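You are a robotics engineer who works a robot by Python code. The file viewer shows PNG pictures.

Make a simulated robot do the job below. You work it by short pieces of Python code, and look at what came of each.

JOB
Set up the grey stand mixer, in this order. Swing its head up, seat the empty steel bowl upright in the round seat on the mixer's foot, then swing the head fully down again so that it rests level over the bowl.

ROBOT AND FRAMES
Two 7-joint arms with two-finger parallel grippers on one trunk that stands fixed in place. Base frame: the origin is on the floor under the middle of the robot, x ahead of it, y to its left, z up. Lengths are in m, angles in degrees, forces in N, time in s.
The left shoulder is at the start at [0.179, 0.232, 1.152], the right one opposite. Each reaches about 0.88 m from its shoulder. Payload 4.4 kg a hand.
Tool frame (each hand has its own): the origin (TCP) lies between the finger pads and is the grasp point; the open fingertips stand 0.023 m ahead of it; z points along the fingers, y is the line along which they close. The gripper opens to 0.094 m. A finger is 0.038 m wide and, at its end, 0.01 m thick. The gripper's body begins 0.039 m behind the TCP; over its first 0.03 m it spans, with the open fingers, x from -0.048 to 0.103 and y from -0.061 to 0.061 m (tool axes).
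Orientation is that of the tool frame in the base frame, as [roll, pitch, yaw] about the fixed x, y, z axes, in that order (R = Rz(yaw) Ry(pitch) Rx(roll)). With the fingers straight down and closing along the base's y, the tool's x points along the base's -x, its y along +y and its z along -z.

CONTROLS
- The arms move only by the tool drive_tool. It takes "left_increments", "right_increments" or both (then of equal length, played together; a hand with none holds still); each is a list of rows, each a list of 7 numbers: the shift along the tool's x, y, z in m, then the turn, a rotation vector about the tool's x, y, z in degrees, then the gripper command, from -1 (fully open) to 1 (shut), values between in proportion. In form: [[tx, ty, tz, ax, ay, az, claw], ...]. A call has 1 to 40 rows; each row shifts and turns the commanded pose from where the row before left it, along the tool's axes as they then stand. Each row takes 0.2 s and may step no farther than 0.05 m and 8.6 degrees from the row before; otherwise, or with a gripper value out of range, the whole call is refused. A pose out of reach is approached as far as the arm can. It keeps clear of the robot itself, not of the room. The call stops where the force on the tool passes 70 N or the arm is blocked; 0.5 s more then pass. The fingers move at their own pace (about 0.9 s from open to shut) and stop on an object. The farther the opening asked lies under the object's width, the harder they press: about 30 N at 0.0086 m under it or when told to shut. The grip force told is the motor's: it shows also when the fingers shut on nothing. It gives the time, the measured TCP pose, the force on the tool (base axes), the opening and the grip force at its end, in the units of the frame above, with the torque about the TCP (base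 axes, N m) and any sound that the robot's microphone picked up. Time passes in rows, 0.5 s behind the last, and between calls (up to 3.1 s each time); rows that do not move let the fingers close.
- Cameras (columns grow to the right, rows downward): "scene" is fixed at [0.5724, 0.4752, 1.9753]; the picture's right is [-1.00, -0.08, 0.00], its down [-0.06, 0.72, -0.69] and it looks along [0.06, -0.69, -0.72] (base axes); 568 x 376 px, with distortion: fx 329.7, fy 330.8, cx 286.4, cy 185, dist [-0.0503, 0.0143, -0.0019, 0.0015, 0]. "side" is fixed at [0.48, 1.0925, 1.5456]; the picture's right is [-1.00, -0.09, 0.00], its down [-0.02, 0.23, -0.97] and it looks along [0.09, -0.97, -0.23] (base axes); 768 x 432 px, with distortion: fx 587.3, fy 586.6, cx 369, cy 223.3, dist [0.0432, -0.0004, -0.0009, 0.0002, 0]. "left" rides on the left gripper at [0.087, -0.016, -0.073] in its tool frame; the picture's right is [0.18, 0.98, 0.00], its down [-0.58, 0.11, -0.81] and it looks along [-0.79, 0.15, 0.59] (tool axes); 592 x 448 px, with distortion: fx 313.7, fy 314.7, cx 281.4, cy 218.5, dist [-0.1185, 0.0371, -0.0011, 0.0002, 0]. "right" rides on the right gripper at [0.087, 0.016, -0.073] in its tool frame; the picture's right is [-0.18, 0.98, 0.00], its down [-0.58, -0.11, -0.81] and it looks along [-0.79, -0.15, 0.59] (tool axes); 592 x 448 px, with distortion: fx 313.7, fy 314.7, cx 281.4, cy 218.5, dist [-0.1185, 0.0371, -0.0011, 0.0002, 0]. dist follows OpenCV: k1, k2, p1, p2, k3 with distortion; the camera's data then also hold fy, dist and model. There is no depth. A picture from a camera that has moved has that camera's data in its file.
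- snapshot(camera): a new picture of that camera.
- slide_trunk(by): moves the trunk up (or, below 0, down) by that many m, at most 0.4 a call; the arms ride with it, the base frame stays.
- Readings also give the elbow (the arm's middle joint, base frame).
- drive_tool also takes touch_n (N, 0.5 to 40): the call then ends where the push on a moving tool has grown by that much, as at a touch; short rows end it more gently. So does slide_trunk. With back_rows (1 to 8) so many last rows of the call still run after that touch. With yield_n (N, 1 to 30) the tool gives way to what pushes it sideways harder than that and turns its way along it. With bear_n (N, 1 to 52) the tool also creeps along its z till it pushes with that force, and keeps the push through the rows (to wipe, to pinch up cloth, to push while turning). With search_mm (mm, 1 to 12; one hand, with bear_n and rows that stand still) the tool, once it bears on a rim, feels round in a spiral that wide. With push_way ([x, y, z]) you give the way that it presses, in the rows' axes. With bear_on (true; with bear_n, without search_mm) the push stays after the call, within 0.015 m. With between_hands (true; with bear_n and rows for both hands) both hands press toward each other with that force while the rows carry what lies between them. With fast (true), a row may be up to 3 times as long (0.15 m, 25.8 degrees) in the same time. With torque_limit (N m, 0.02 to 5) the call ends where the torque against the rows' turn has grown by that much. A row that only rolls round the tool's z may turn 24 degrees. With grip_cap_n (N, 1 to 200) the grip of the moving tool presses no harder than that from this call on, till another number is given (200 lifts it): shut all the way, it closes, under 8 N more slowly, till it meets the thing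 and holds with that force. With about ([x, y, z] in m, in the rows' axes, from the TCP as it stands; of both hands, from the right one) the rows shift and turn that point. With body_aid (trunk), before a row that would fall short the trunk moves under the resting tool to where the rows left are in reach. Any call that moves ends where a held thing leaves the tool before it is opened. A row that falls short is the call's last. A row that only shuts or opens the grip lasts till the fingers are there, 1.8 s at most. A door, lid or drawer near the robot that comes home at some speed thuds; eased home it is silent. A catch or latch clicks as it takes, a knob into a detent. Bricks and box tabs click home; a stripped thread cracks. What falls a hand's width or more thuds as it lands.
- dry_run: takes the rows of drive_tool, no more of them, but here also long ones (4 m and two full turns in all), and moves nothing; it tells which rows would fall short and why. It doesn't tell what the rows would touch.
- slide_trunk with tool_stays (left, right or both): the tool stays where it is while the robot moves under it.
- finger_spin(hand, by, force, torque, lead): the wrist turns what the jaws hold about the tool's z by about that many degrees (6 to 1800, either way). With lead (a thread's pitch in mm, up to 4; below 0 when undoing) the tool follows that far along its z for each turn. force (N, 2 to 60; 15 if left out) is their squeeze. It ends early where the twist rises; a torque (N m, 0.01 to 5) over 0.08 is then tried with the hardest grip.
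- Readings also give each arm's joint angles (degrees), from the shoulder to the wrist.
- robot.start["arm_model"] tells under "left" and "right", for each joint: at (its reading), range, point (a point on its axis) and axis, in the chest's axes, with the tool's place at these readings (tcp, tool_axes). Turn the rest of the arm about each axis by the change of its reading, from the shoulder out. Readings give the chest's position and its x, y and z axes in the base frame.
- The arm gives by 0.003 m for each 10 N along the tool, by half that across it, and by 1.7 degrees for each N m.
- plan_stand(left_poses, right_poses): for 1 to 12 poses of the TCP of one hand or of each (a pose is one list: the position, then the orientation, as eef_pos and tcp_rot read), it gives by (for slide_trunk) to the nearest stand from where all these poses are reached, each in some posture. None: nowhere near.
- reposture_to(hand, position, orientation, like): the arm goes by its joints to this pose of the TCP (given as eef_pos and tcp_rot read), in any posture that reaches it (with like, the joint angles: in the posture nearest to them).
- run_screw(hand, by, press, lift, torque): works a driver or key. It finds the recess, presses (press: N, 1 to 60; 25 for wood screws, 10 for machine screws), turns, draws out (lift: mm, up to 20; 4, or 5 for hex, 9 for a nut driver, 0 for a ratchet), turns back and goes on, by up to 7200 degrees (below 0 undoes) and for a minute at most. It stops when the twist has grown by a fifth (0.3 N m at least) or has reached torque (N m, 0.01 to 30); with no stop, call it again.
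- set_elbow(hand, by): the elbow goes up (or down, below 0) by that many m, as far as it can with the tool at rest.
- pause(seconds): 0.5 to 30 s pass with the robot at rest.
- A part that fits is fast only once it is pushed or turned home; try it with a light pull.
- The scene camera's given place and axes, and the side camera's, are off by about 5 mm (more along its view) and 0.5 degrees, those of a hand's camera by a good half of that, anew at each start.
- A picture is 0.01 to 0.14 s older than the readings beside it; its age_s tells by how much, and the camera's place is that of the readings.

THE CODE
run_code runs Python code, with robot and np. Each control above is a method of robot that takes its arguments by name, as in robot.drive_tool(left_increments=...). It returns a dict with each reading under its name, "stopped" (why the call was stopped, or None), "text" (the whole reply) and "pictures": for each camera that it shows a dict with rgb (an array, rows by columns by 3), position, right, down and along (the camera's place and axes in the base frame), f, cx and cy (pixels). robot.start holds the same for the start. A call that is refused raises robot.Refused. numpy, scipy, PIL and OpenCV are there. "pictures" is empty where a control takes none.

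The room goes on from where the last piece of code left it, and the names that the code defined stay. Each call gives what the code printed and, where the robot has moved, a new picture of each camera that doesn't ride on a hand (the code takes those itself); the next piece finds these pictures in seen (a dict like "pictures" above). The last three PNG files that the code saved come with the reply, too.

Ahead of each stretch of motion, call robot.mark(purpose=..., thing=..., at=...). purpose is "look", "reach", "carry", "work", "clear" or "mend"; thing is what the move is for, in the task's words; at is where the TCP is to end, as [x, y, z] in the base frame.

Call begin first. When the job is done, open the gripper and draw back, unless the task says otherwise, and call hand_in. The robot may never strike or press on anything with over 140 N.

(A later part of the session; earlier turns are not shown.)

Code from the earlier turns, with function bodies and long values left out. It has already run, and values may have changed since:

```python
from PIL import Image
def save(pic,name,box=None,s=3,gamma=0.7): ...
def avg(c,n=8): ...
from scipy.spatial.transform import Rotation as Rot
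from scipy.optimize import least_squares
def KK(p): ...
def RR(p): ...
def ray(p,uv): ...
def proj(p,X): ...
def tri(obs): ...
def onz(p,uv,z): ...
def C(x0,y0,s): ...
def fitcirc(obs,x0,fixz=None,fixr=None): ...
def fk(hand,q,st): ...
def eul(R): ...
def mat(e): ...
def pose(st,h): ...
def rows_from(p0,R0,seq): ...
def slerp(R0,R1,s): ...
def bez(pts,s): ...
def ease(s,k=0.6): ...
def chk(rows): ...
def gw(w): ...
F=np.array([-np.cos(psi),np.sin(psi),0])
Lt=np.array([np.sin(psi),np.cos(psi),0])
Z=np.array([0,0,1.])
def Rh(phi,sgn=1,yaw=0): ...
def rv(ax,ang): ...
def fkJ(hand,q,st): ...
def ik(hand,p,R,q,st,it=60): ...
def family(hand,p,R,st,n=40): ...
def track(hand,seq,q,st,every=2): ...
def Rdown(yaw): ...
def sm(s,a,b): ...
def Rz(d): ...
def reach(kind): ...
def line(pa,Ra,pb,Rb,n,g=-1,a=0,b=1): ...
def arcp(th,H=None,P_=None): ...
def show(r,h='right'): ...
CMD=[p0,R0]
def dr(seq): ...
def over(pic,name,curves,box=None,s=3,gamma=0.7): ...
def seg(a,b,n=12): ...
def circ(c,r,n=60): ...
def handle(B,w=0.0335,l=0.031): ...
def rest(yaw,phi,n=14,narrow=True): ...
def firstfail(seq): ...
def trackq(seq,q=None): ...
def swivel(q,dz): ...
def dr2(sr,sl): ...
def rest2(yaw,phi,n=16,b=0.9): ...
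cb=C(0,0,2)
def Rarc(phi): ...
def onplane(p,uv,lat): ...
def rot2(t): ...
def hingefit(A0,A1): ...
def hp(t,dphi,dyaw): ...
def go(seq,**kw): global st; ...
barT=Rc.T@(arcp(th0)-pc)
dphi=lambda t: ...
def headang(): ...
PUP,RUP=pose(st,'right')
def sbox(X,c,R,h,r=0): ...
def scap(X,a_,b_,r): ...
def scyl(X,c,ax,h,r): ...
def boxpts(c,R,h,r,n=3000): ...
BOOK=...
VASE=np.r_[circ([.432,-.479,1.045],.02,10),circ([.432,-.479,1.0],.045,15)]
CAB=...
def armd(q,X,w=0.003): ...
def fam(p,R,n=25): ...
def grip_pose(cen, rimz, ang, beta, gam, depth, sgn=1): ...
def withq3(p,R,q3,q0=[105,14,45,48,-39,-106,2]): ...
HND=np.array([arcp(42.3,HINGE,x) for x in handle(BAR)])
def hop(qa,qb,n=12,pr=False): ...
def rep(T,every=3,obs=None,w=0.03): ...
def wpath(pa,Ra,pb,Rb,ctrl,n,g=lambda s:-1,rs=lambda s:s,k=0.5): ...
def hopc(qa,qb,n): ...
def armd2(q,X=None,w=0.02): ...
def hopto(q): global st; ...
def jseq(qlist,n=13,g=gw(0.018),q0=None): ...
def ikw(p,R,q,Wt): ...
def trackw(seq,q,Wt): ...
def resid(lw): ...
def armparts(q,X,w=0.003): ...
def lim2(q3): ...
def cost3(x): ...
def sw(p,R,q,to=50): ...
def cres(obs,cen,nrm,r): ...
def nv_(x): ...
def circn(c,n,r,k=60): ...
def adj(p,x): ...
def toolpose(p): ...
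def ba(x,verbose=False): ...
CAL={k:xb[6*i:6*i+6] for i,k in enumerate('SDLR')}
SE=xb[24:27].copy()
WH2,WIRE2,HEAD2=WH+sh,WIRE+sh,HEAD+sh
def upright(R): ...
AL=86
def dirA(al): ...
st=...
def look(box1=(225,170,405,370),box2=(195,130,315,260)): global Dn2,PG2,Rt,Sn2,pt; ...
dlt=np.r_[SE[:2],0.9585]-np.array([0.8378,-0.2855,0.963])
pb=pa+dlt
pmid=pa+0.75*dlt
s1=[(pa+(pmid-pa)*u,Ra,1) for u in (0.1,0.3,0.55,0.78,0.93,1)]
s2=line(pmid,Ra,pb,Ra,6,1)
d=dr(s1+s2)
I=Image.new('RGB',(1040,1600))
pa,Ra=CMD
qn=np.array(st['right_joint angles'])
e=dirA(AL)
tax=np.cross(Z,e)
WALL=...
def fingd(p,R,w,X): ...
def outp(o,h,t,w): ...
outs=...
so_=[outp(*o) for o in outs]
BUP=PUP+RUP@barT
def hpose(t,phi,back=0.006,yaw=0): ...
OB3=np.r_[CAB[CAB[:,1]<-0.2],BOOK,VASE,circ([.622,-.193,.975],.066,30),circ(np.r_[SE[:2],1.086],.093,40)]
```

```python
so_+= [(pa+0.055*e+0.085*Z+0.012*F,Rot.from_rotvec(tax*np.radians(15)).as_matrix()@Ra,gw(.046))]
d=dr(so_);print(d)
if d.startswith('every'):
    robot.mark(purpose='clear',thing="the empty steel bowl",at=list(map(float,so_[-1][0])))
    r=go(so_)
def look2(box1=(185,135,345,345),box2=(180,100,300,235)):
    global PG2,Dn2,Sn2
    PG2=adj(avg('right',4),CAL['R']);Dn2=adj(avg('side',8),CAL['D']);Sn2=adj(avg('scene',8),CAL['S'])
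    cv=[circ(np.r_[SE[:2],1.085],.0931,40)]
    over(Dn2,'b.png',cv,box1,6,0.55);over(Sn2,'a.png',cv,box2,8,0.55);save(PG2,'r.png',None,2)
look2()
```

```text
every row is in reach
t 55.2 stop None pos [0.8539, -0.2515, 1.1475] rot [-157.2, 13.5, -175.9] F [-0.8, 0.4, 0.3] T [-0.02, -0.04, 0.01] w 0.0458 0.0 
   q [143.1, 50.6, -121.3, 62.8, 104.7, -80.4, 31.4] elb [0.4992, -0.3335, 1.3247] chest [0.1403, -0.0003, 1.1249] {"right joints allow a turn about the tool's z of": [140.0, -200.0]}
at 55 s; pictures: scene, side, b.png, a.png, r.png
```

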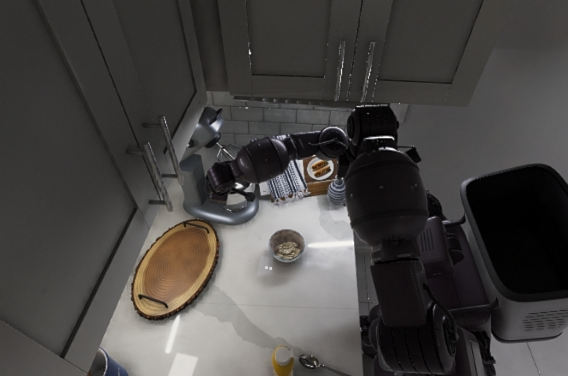

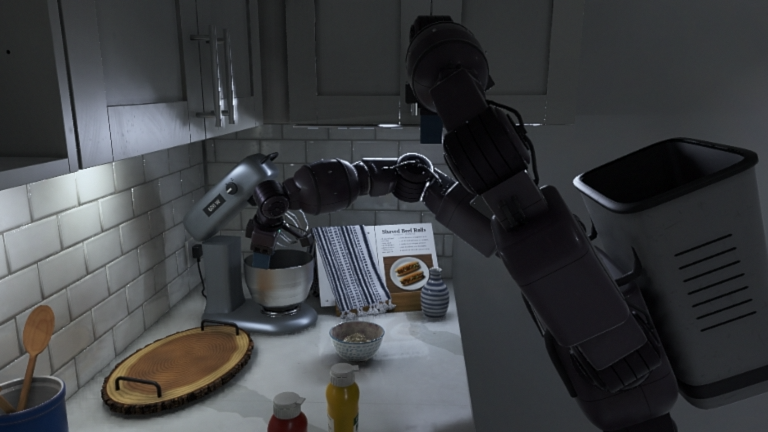

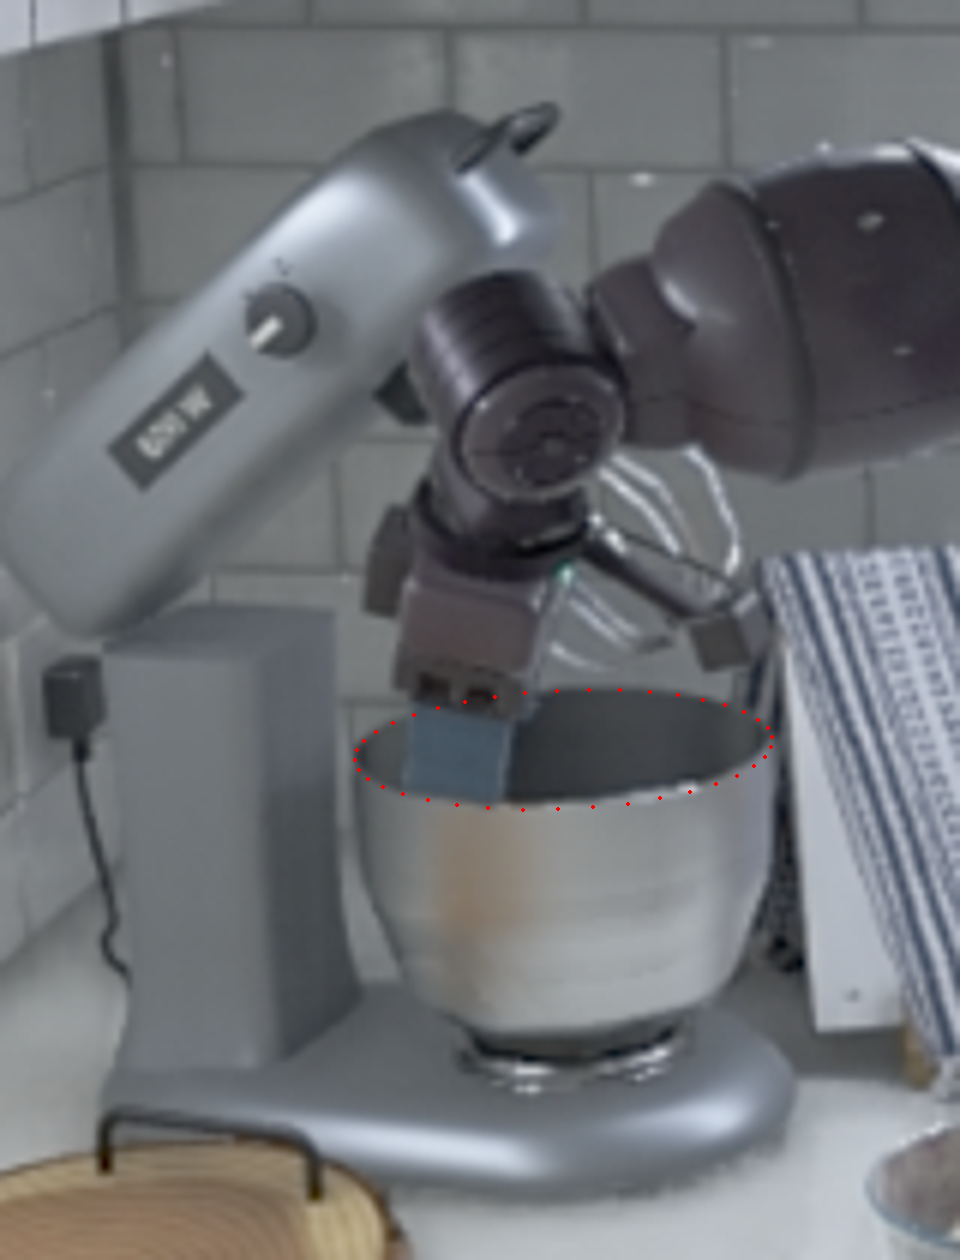

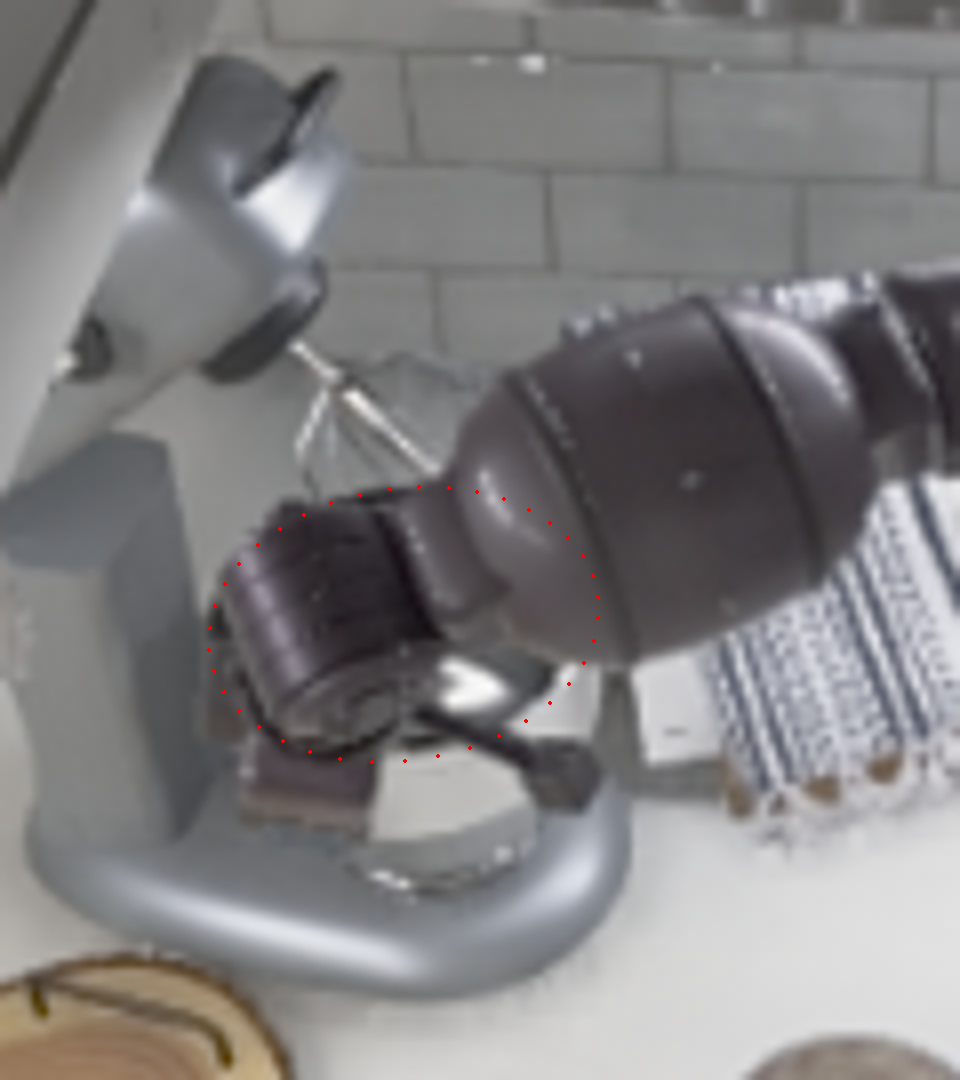

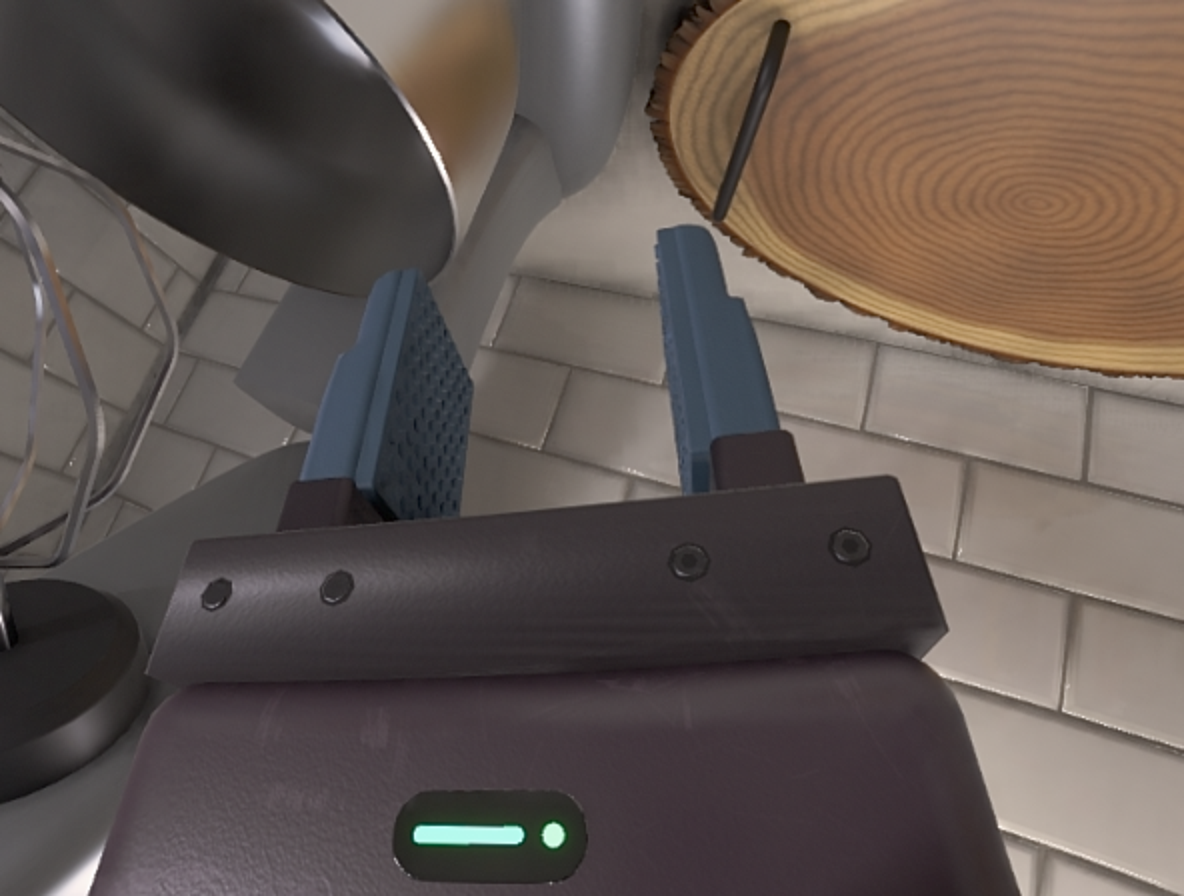

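```python
b9=C(185,135,6);a9=C(180,100,8)
rim2=[(Dn2,[b9(*u) for u in [(354,755),(380,727),(580,688),(660,690),(740,711),(773,742),(735,778),(650,795),(560,802),(385,786)]],1.5),
      (Sn2,[a9(*u) for u in [(209,625),(370,491),(555,675),(510,725),(430,750)]],2),
      (PG2,[cb(*u) for u in [(328,3),(390,80),(435,150),(456,230),(437,277),(350,295),(270,274),(180,232),(100,181)]],0.5)]
s=least_squares(lambda x:cres(rim2,x[:3],nv_(x[3:]),0.0931),[*SE[:2],1.085,0,0],x_scale=0.01);print(s.x[:3],s.x[:2]-SE[:2],np.degrees(s.x[3:]),s.fun.round(1))
pa,Ra=CMD;qn=np.array(st['right_joint angles'])
OB4=np.r_[OB3,WH2[::4],HEAD2[::3],HND]
PHI=-10
ph_,Rh_=hpose(42.4,PHI,0.05)
for dz in [0,-0.09,-0.13]:
    q2=swivel(qn,dz) if dz else qn;print(dz,q2.round(0),armd(q2,OB4,.046))
    n=18
    s_=[(bez([pa,pa+[-0.10,0.0,0.06],ph_+[-0.07,0.04,-0.03],ph_],ease(i/n,0.7)),slerp(Ra,Rh_,ease(i/n,0.4)),gw(0.046-0.026*sm(i/n,0.4,0.9))) for i in range(1,n+1)]
    for W_ in ([1,1,1,1,1,1,10],[1,1,3,3,3,3,20]): rep(trackw(s_,q2,W_),6,OB4,.04);print('   min',min(armd(t[0],OB4,.03) for t in trackw(s_,q2,W_)))
chk(rows_from(*CMD,s_));print(dr(s_))
```

```text
[ 0.8605 -0.4034  1.085 ] [ 0.0018 -0.0048] [-0.2885 -0.049 ] [-0.1  0.5  0.2 -0.2  0.4 -0.7 -1.1  0.5  0.9 -0.5  0.3  1.3  2.5 -0.7 -0.1 -0.4  0.2 -0.3  0.1  0.4 -0.1 -0.4 -0.7 -0.7]
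0 [ 143.   51. -121.   63.  105.  -80.   31.] (0.05, 'elbow')
6 True [ 159.   61. -130.   93.   79.  -75.   37.] tcp [ 0.79 -0.27  1.21] elb [ 0.43 -0.39  1.39] wr [ 0.7  -0.19  1.31] (-0.023, 'elbow')
12 True [ 170.   79. -135.  104.   42.  -63.   21.] tcp [ 0.78 -0.35  1.32] elb [ 0.35 -0.48  1.38] wr [ 0.63 -0.28  1.34] (-0.014, 'elbow')
18 True [ 165.   85. -134.   96.    9.  -38.   20.] tcp [ 0.82 -0.4   1.36] elb [ 0.34 -0.51  1.34] wr [ 0.66 -0.37  1.33] (0.02, 'elbow')
   min (-0.035, 'elbow')
6 True [ 154.   64. -122.   93.   75.  -80.   36.] tcp [ 0.79 -0.27  1.21] elb [ 0.44 -0.41  1.37] wr [ 0.7  -0.19  1.31] (-0.002, 'elbow')
12 True [ 162.   82. -123.  104.   41.  -67.   16.] tcp [ 0.78 -0.35  1.32] elb [ 0.36 -0.5   1.35] wr [ 0.63 -0.28  1.34] (0.011, 'elbow')
18 True [ 162.   87. -129.   96.   10.  -39.   17.] tcp [ 0.82 -0.4   1.36] elb [ 0.34 -0.52  1.33] wr [ 0.66 -0.37  1.33] (0.023, 'fing')
   min (-0.006, 'elbow')
-0.09 [ 123.   54.  -78.   63.   75. -100.   31.] (0.052, 'fing')
6 True [128.  68. -82.  93.  59. -98.  28.] tcp [ 0.79 -0.27  1.21] elb [ 0.47 -0.45  1.27] wr [ 0.7  -0.19  1.31] (0.037, 'fing')
12 True [130.  85. -81. 105.  35. -77.   3.] tcp [ 0.78 -0.35  1.32] elb [ 0.39 -0.52  1.27] wr [ 0.63 -0.28  1.34] (0.048, 'bulge')
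18 True [125.  90. -80.  96.  17. -42.  -6.] tcp [ 0.82 -0.4   1.36] elb [ 0.37 -0.54  1.26] wr [ 0.66 -0.37  1.33] (0.023, 'fing')
   min (0.026, 'fing')
6 True [ 123.   68.  -75.   93.   55. -102.   26.] tcp [ 0.79 -0.27  1.21] elb [ 0.48 -0.45  1.25] wr [ 0.7  -0.19  1.31] (0.037, 'fing')
12 True [121.  84. -69. 105.  34. -79.  -0.] tcp [ 0.78 -0.35  1.32] elb [ 0.4  -0.52  1.25] wr [ 0.63 -0.28  1.34] (0.053, 'bulge')
18 True [119.  90. -73.  96.  17. -43.  -9.] tcp [ 0.82 -0.4   1.36] elb [ 0.37 -0.55  1.25] wr [ 0.66 -0.37  1.33] (0.023, 'fing')
   min (0.026, 'fing')
-0.13 [ 115.   51.  -61.   63.   62. -107.   28.] (0.052, 'fing')
6 True [ 116.   66.  -64.   93.   50. -106.   22.] tcp [ 0.79 -0.27  1.21] elb [ 0.49 -0.45  1.22] wr [ 0.7  -0.19  1.31] (0.037, 'fing')
12 True [115.  83. -61. 105.  32. -81.  -3.] tcp [ 0.78 -0.35  1.32] elb [ 0.41 -0.52  1.24] wr [ 0.63 -0.28  1.34] (0.056, 'fing')
18 True [109.  88. -60.  96.  19. -44. -14.] tcp [ 0.82 -0.4   1.36] elb [ 0.38 -0.55  1.22] wr [ 0.66 -0.37  1.33] (0.023, 'fing')
   min (0.026, 'fing')
6 True [ 112.   64.  -58.   93.   46. -109.   19.] tcp [ 0.79 -0.27  1.21] elb [ 0.49 -0.44  1.2 ] wr [ 0.7  -0.19  1.31] (0.037, 'fing')
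12 True [106.  80. -48. 104.  29. -84.  -8.] tcp [ 0.78 -0.35  1.32] elb [ 0.42 -0.52  1.21] wr [ 0.63 -0.28  1.34] (0.056, 'fing')
18 True [102.  86. -49.  96.  19. -45. -20.] tcp [ 0.82 -0.4   1.36] elb [ 0.39 -0.55  1.21] wr [ 0.66 -0.37  1.33] (0.023, 'fing')
   min (0.026, 'fing')
rows 18 max step 0.0239 6.6
every row is in reach
at 55 s; pictures: scene, side
```

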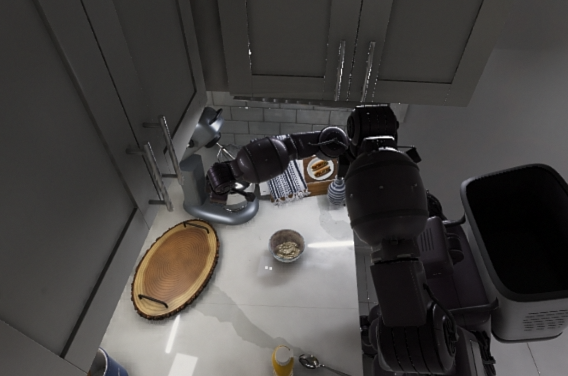

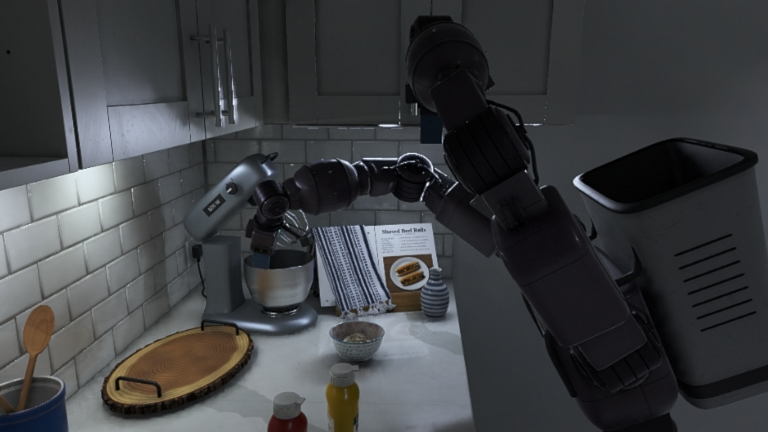

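```python
n=16
s_=[(bez([pa,pa+[-0.10,0.015,0.07],ph_+[-0.07,0.04,-0.03],ph_],ease(i/n,0.7)),slerp(Ra,Rh_,np.sin(np.pi/2*i/n)*0.35+0.65*i/n),gw(0.046-0.025*sm(i/n,0.4,0.9))) for i in range(1,n+1)]
q2=swivel(qn,-0.075);T=trackw(s_,q2,[1,1,1,1,1,1,10]);rep(T,3,OB4,.04);mc=min(armd(t[0],OB4,.03) for t in T);print(mc);rows=np.array(rows_from(*CMD,s_));chk(rows)
if mc[0]>0.022 and np.linalg.norm(rows[:,3:6],axis=1).max()<8.55:
    robot.mark(purpose='reach',thing="the stand mixer's head handle",at=list(map(float,hpose(42.4,PHI)[0])))
    r=robot.set_elbow(hand='right',by=-0.075);st={**st,**r};show(r)
    d=dr(s_);print(d)
    if d.startswith('every') and r['right_elbow'][2]<1.265: r=go(s_)
PG2=adj(avg('right',4),CAL['R']);over(PG2,'r.png',[HND],None,2)
Dn2=adj(avg('side',8),CAL['D']);Sn2=adj(avg('scene',8),CAL['S']);over(Dn2,'b.png',[HND],(235,125,345,205),10,0.55);save(Sn2,'a.png',(195,145,275,230),13,0.6)
```

```text
3 True [130.  62. -89.  84.  66. -94.  32.] tcp [ 0.82 -0.25  1.17] elb [ 0.49 -0.41  1.27] wr [ 0.74 -0.17  1.29] (0.047, 'fing')
6 True [135.  71. -91. 100.  52. -92.  26.] tcp [ 0.78 -0.27  1.23] elb [ 0.45 -0.46  1.29] wr [ 0.67 -0.19  1.31] (0.049, 'fing')
9 True [137.  82. -91. 107.  39. -82.  12.] tcp [ 0.77 -0.32  1.29] elb [ 0.4  -0.5   1.29] wr [ 0.63 -0.25  1.33] (0.046, 'fing')
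12 True [135.  88. -89. 104.  29. -64.   1.] tcp [ 0.79 -0.37  1.34] elb [ 0.37 -0.53  1.28] wr [ 0.63 -0.31  1.34] (0.042, 'bulge')
15 True [133.  90. -89.  98.  19. -46.  -3.] tcp [ 0.81 -0.39  1.36] elb [ 0.36 -0.54  1.27] wr [ 0.65 -0.36  1.34] (0.028, 'fing')
16 True [132.  91. -89.  96.  16. -41.  -2.] tcp [ 0.82 -0.4   1.36] elb [ 0.36 -0.54  1.27] wr [ 0.66 -0.37  1.33] (0.023, 'fing')
(0.026, 'fing')
rows 16 max step 0.0269 7.43
t 56.9 stop None pos [0.8525, -0.2505, 1.1509] rot [-157.1, 13.8, -175.9] F [0.2, 0.9, 0.4] T [0.01, 0.03, -0.02] w 0.0458 0.1 
   q [127.1, 54.3, -86.8, 63.2, 81.0, -96.2, 32.3] elb [0.5185, -0.369, 1.2531] chest [0.1378, -0.0003, 1.1245] {}
every row is in reach
t 60.6 stop None pos [0.816, -0.3954, 1.3625] rot [-80.1, -0.1, -97.9] F [0.1, 0.3, 0.2] T [-0.01, 0.02, 0.0] w 0.0209 0.1 
   q [137.6, 90.6, -96.1, 96.4, 15.2, -41.2, 0.3] elb [0.3583, -0.5395, 1.282] chest [0.1394, -0.0009, 1.1243] {"right joints allow a turn about the tool's z of": [310.0, -190.0]}
at 61 s; pictures: scene, side, r.png, b.png, a.png
```

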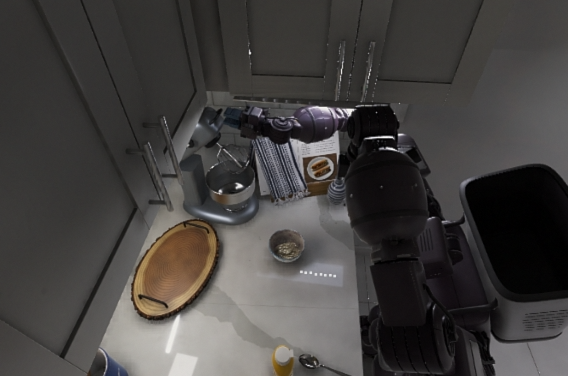

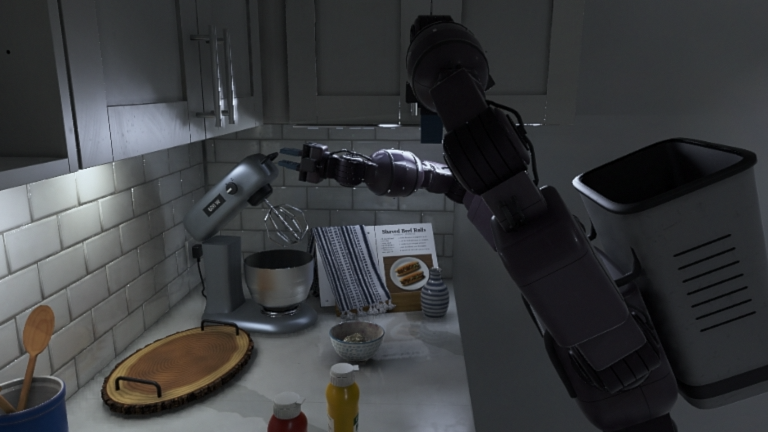

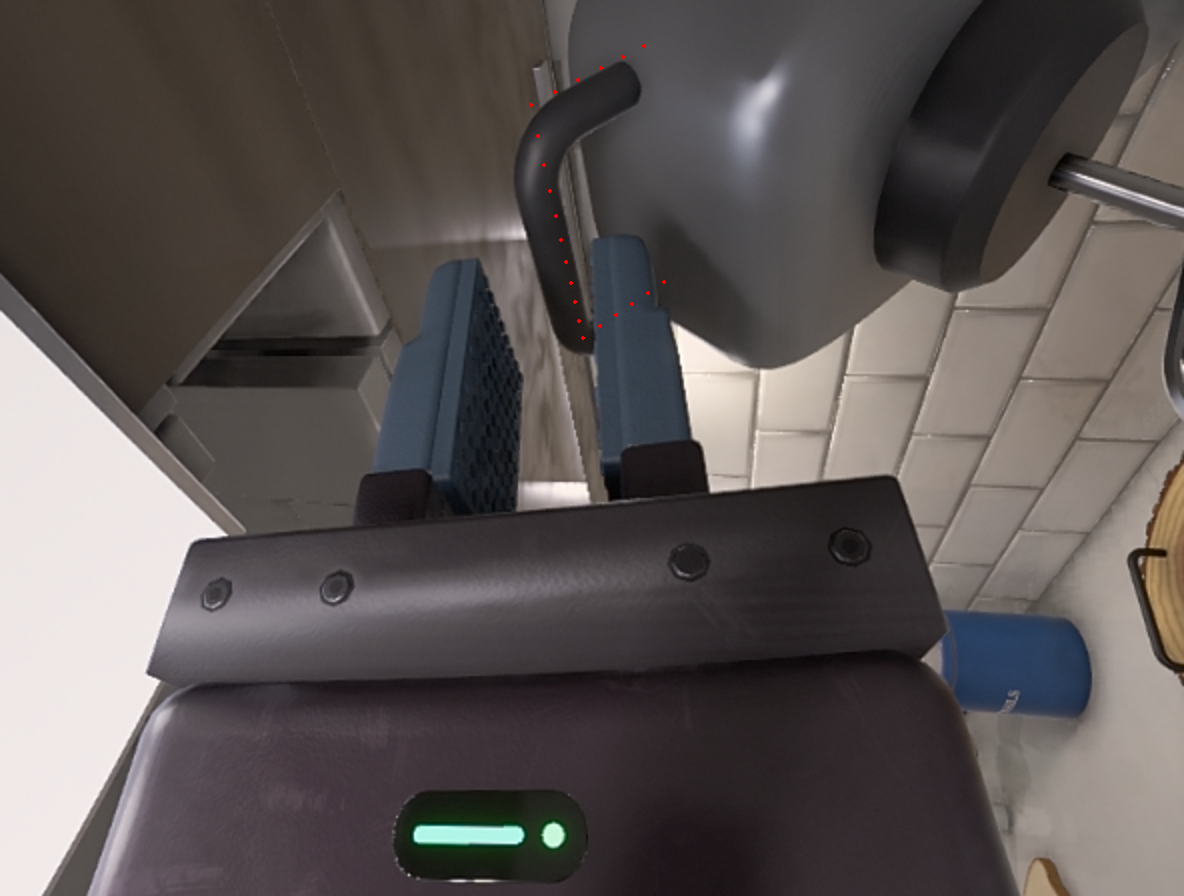

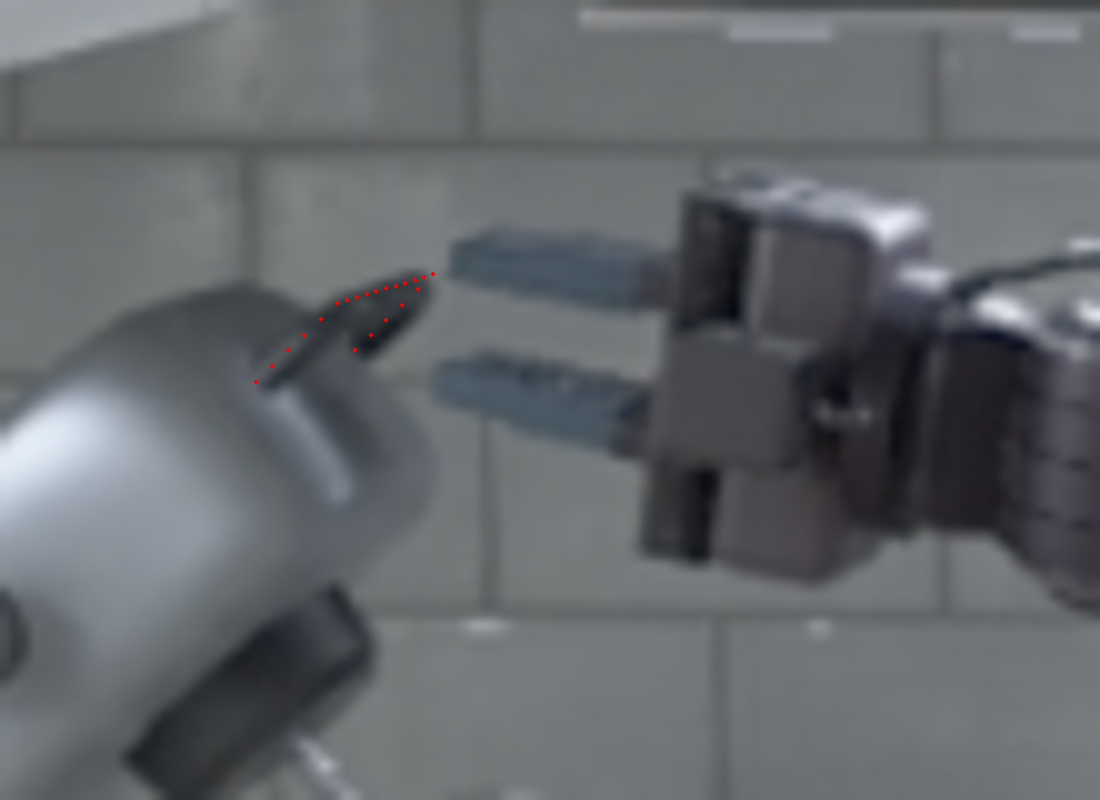

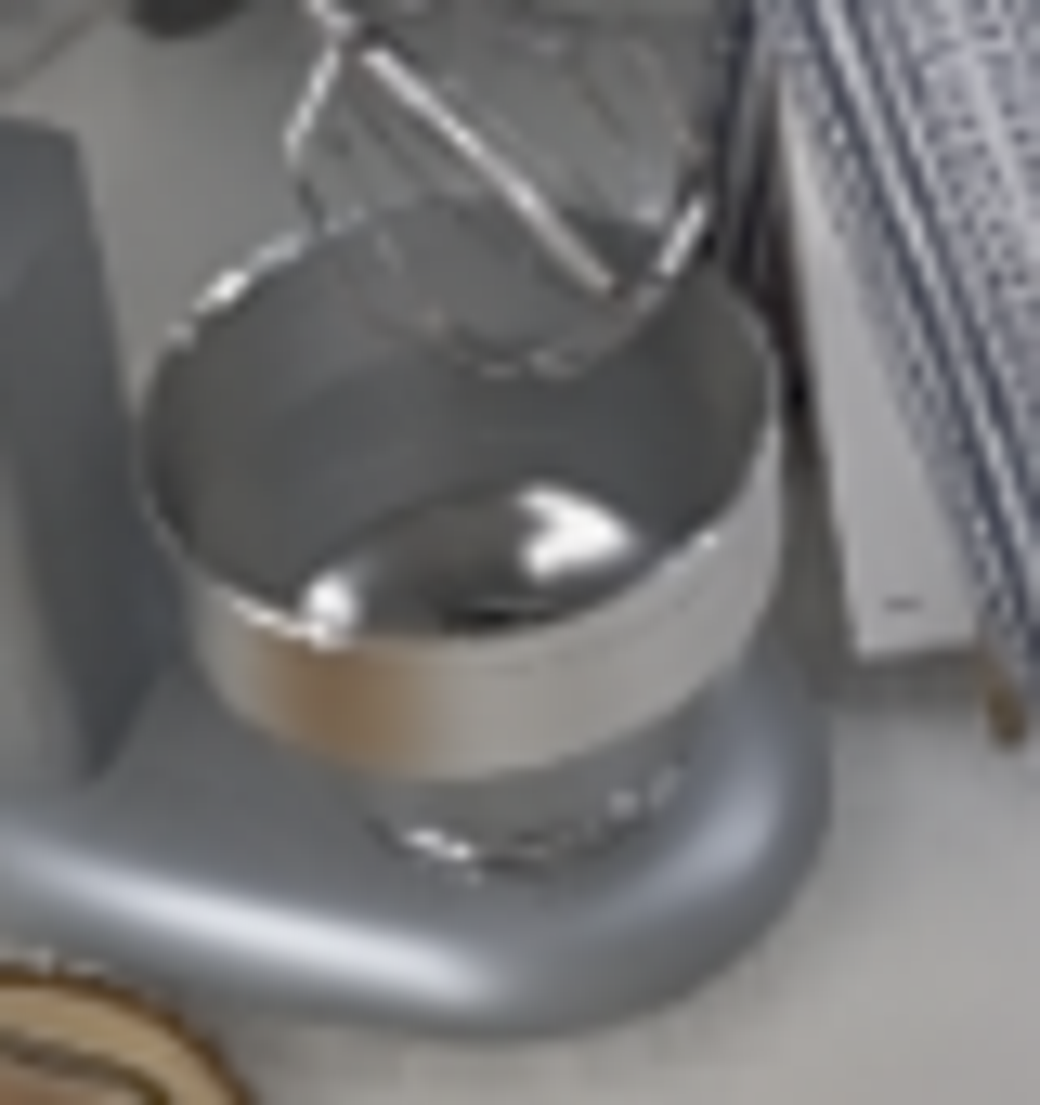

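```python
a10=C(195,145,13)
rim3=[(Dn2,rim2[0][1],1.5),(Sn2,[a10(*u) for u in [(138,440),(170,335),(290,235),(420,195),(640,218),(740,285),(782,390),(750,500),(620,610),(480,648),(330,642),(190,565)]],2)]
s=least_squares(lambda x:cres(rim3,x[:3],nv_(x[3:5]),x[5]),[*SE[:2],1.085,0,0,.093],x_scale=0.01);print(s.x,s.x[:2]-SE[:2],np.degrees(s.x[3:5]),s.fun.round(1))
SH=0.002*Lt+0.001*F+0.0008*Z
pgx,Rgx=hpose(42.4,PHI,0.006);pgx=pgx+SH
pa,Ra=CMD
s_=[(pa+(pgx-pa)*u,Rgx,gw(0.021)) for u in (0.12,0.35,0.62,0.85,1)]
if np.abs(np.degrees(s.x[3:5])).max()<1.8 and np.linalg.norm(s.x[:2]-SE[:2])<0.007:
    r=go(s_)
    if np.linalg.norm(r['right_force'])<3: r=go([(pgx,Rgx,1)],grip_cap_n=16)
PG2=adj(avg('right',4),CAL['R']);save(PG2,'r.png',None,2)
```

```text
[ 0.8597 -0.4021  1.0854 -0.0076 -0.0052  0.0952] [ 0.001  -0.0035] [-0.4367 -0.2982] [ 0.9  1.   0.4 -0.   0.9  0.8 -0.4  0.8  1.1 -0.1  0.3 -0.6 -0.9 -0.8 -0.4 -0.2  0.2 -0.1 -0.7 -0.6 -0.8  0. ]
t 61.8 stop None pos [0.857, -0.4005, 1.3718] rot [-79.9, -0.2, -97.5] F [-1.7, -0.7, 0.7] T [0.0, 0.03, -0.06] w 0.0207 0.0 
   q [135.6, 85.1, -95.1, 86.2, 15.4, -36.1, 0.0] elb [0.3849, -0.5208, 1.2857] chest [0.1389, -0.0009, 1.1245] {"right joints allow a turn about the tool's z of": [310.0, -210.0]}
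t 63.1 stop None pos [0.8583, -0.399, 1.3695] rot [-80.2, 0.7, -97.5] F [-0.9, 1.6, -3.7] T [0.58, -0.03, 0.01] w 0.0101 17.5 
   q [135.6, 85.1, -95.0, 86.3, 15.8, -36.3, 0.4] elb [0.386, -0.5185, 1.2879] chest [0.1404, 0.0002, 1.1234] {'right_mean force': [-1.47, 0.17, -0.87], "right joints allow a turn about the tool's z of": [310.0, -210.0]}
at 63 s; pictures: scene, side, r.png
```

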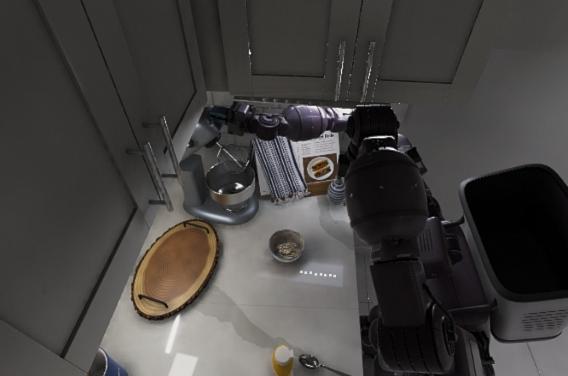

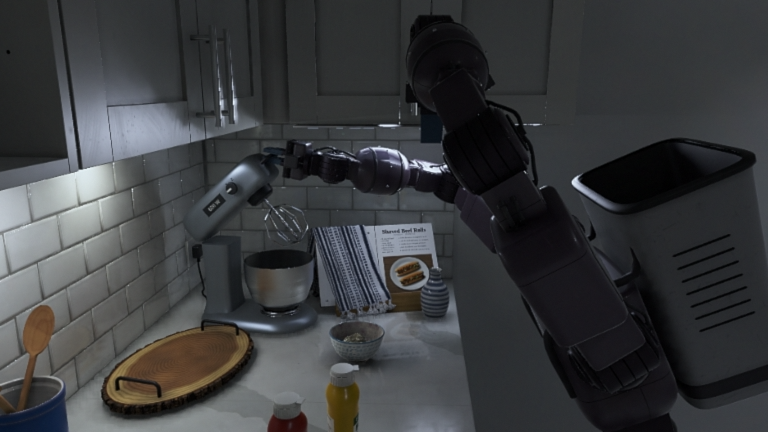

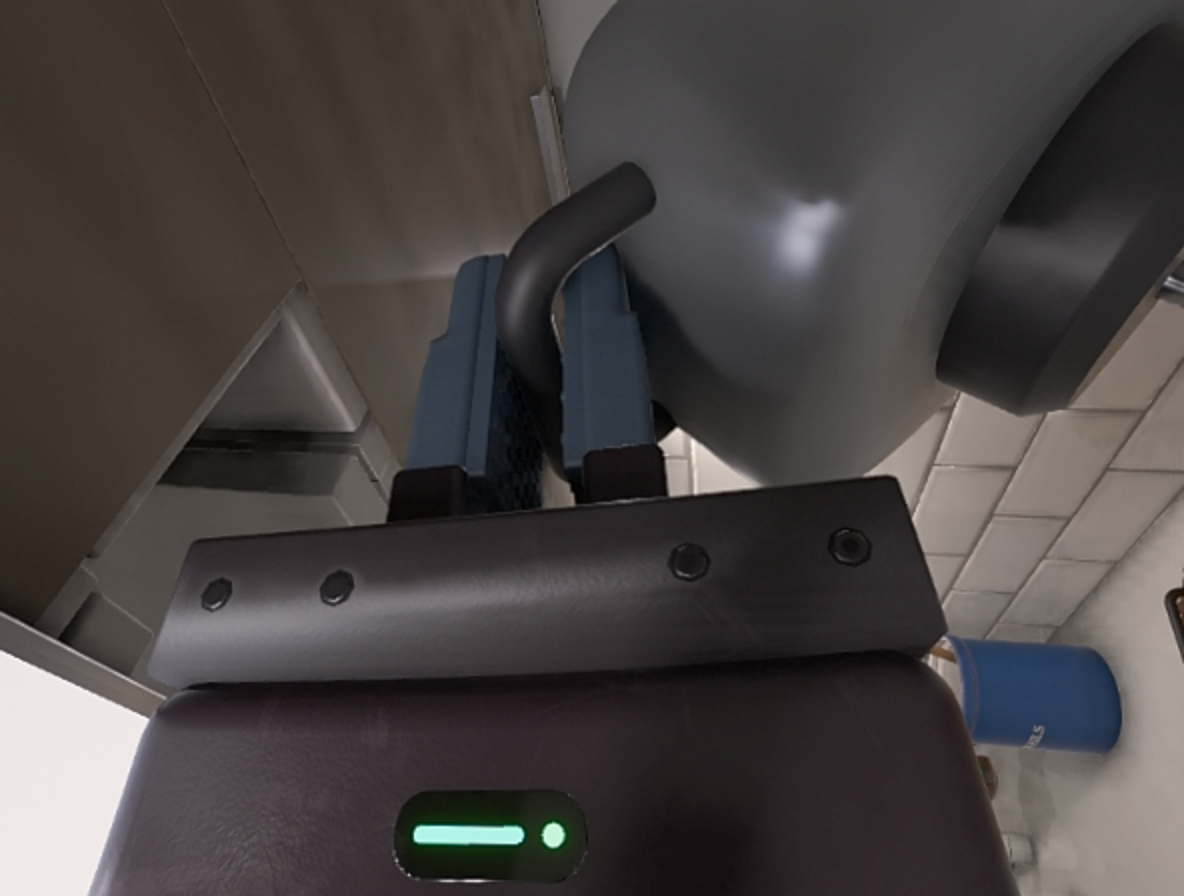

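```python
def dpose(t):
    p,R=hpose(t,PHI*max(0,t)/42.4,0.006);return (p+SH*max(0,t)/42.4,R,1)
n=18
s1=[dpose(42.4-(42.4-3.5)*ease(i/n,0.6)) for i in range(1,n+1)]
s2=[dpose(t) for t in np.arange(2.9,-1.4,-0.6)]
d=dr(s1+s2);print(d);T=trackw(s1+s2,np.array(st['right_joint angles']),[1,1,2,2,2,2,10]);print(min(armd(t[0],OB3,.01) for t in T[2:]))
if d.startswith('every'):
    robot.mark(purpose='work',thing="the stand mixer's head, swung down",at=list(map(float,dpose(0)[0])))
    r=go(s1)
    if not r['stopped'] and np.linalg.norm(r['right_force'])<14 and np.linalg.norm(np.array(r['right_eef_pos'])-s1[-1][0])<0.006:
        r=go(s2,touch_n=9)
Dn2=adj(avg('side',8),CAL['D']);Sn2=adj(avg('scene',8),CAL['S']);save(Dn2,'b.png',(185,195,335,345),8);save(Sn2,'a.png',(160,120,290,240),9);save(avg('right',4),'r.png',None,2)
```

```text
every row is in reach
(0.046, 'body')
t 67.2 stop None pos [0.7545, -0.3858, 1.1929] rot [-88.9, 0.0, -97.4] F [6.6, 3.6, -3.0] T [0.05, -0.05, 0.07] w 0.01 16.4 
   q [123.6, 99.0, -97.6, 117.8, 4.0, -50.6, 13.6] elb [0.3201, -0.5734, 1.2422] chest [0.1421, 0.0, 1.1236] {"right joints allow a turn about the tool's z of": [160.0, -200.0]}
t 69.3 stop stopped in row 8 (right hand): the force on the tool changed by as much as was asked; the commanded pose now lies on the row's line, as far along as the tool got pos [0.7506, -0.3849, 1.1782] rot [-89.8, -0.1, -97.3] F [4.9, 0.7, 0.1] T [0.05, 0.03, 0.08] w 0.01 16.3 
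   q [125.4, 98.9, -101.5, 118.5, 2.7, -50.9, 15.4] elb [0.3167, -0.5728, 1.2445] chest [0.142, 0.0001, 1.1239] {"right joints allow a turn about the tool's z of": [160.0, -200.0], 'heard': 'click', 'stopped in row 8 (right hand)': "the force on the tool changed by as much as was asked; the commanded pose now lies on the row's line, as far along as the tool got"}
at 69 s; pictures: scene, side, b.png, a.png, r.png
```

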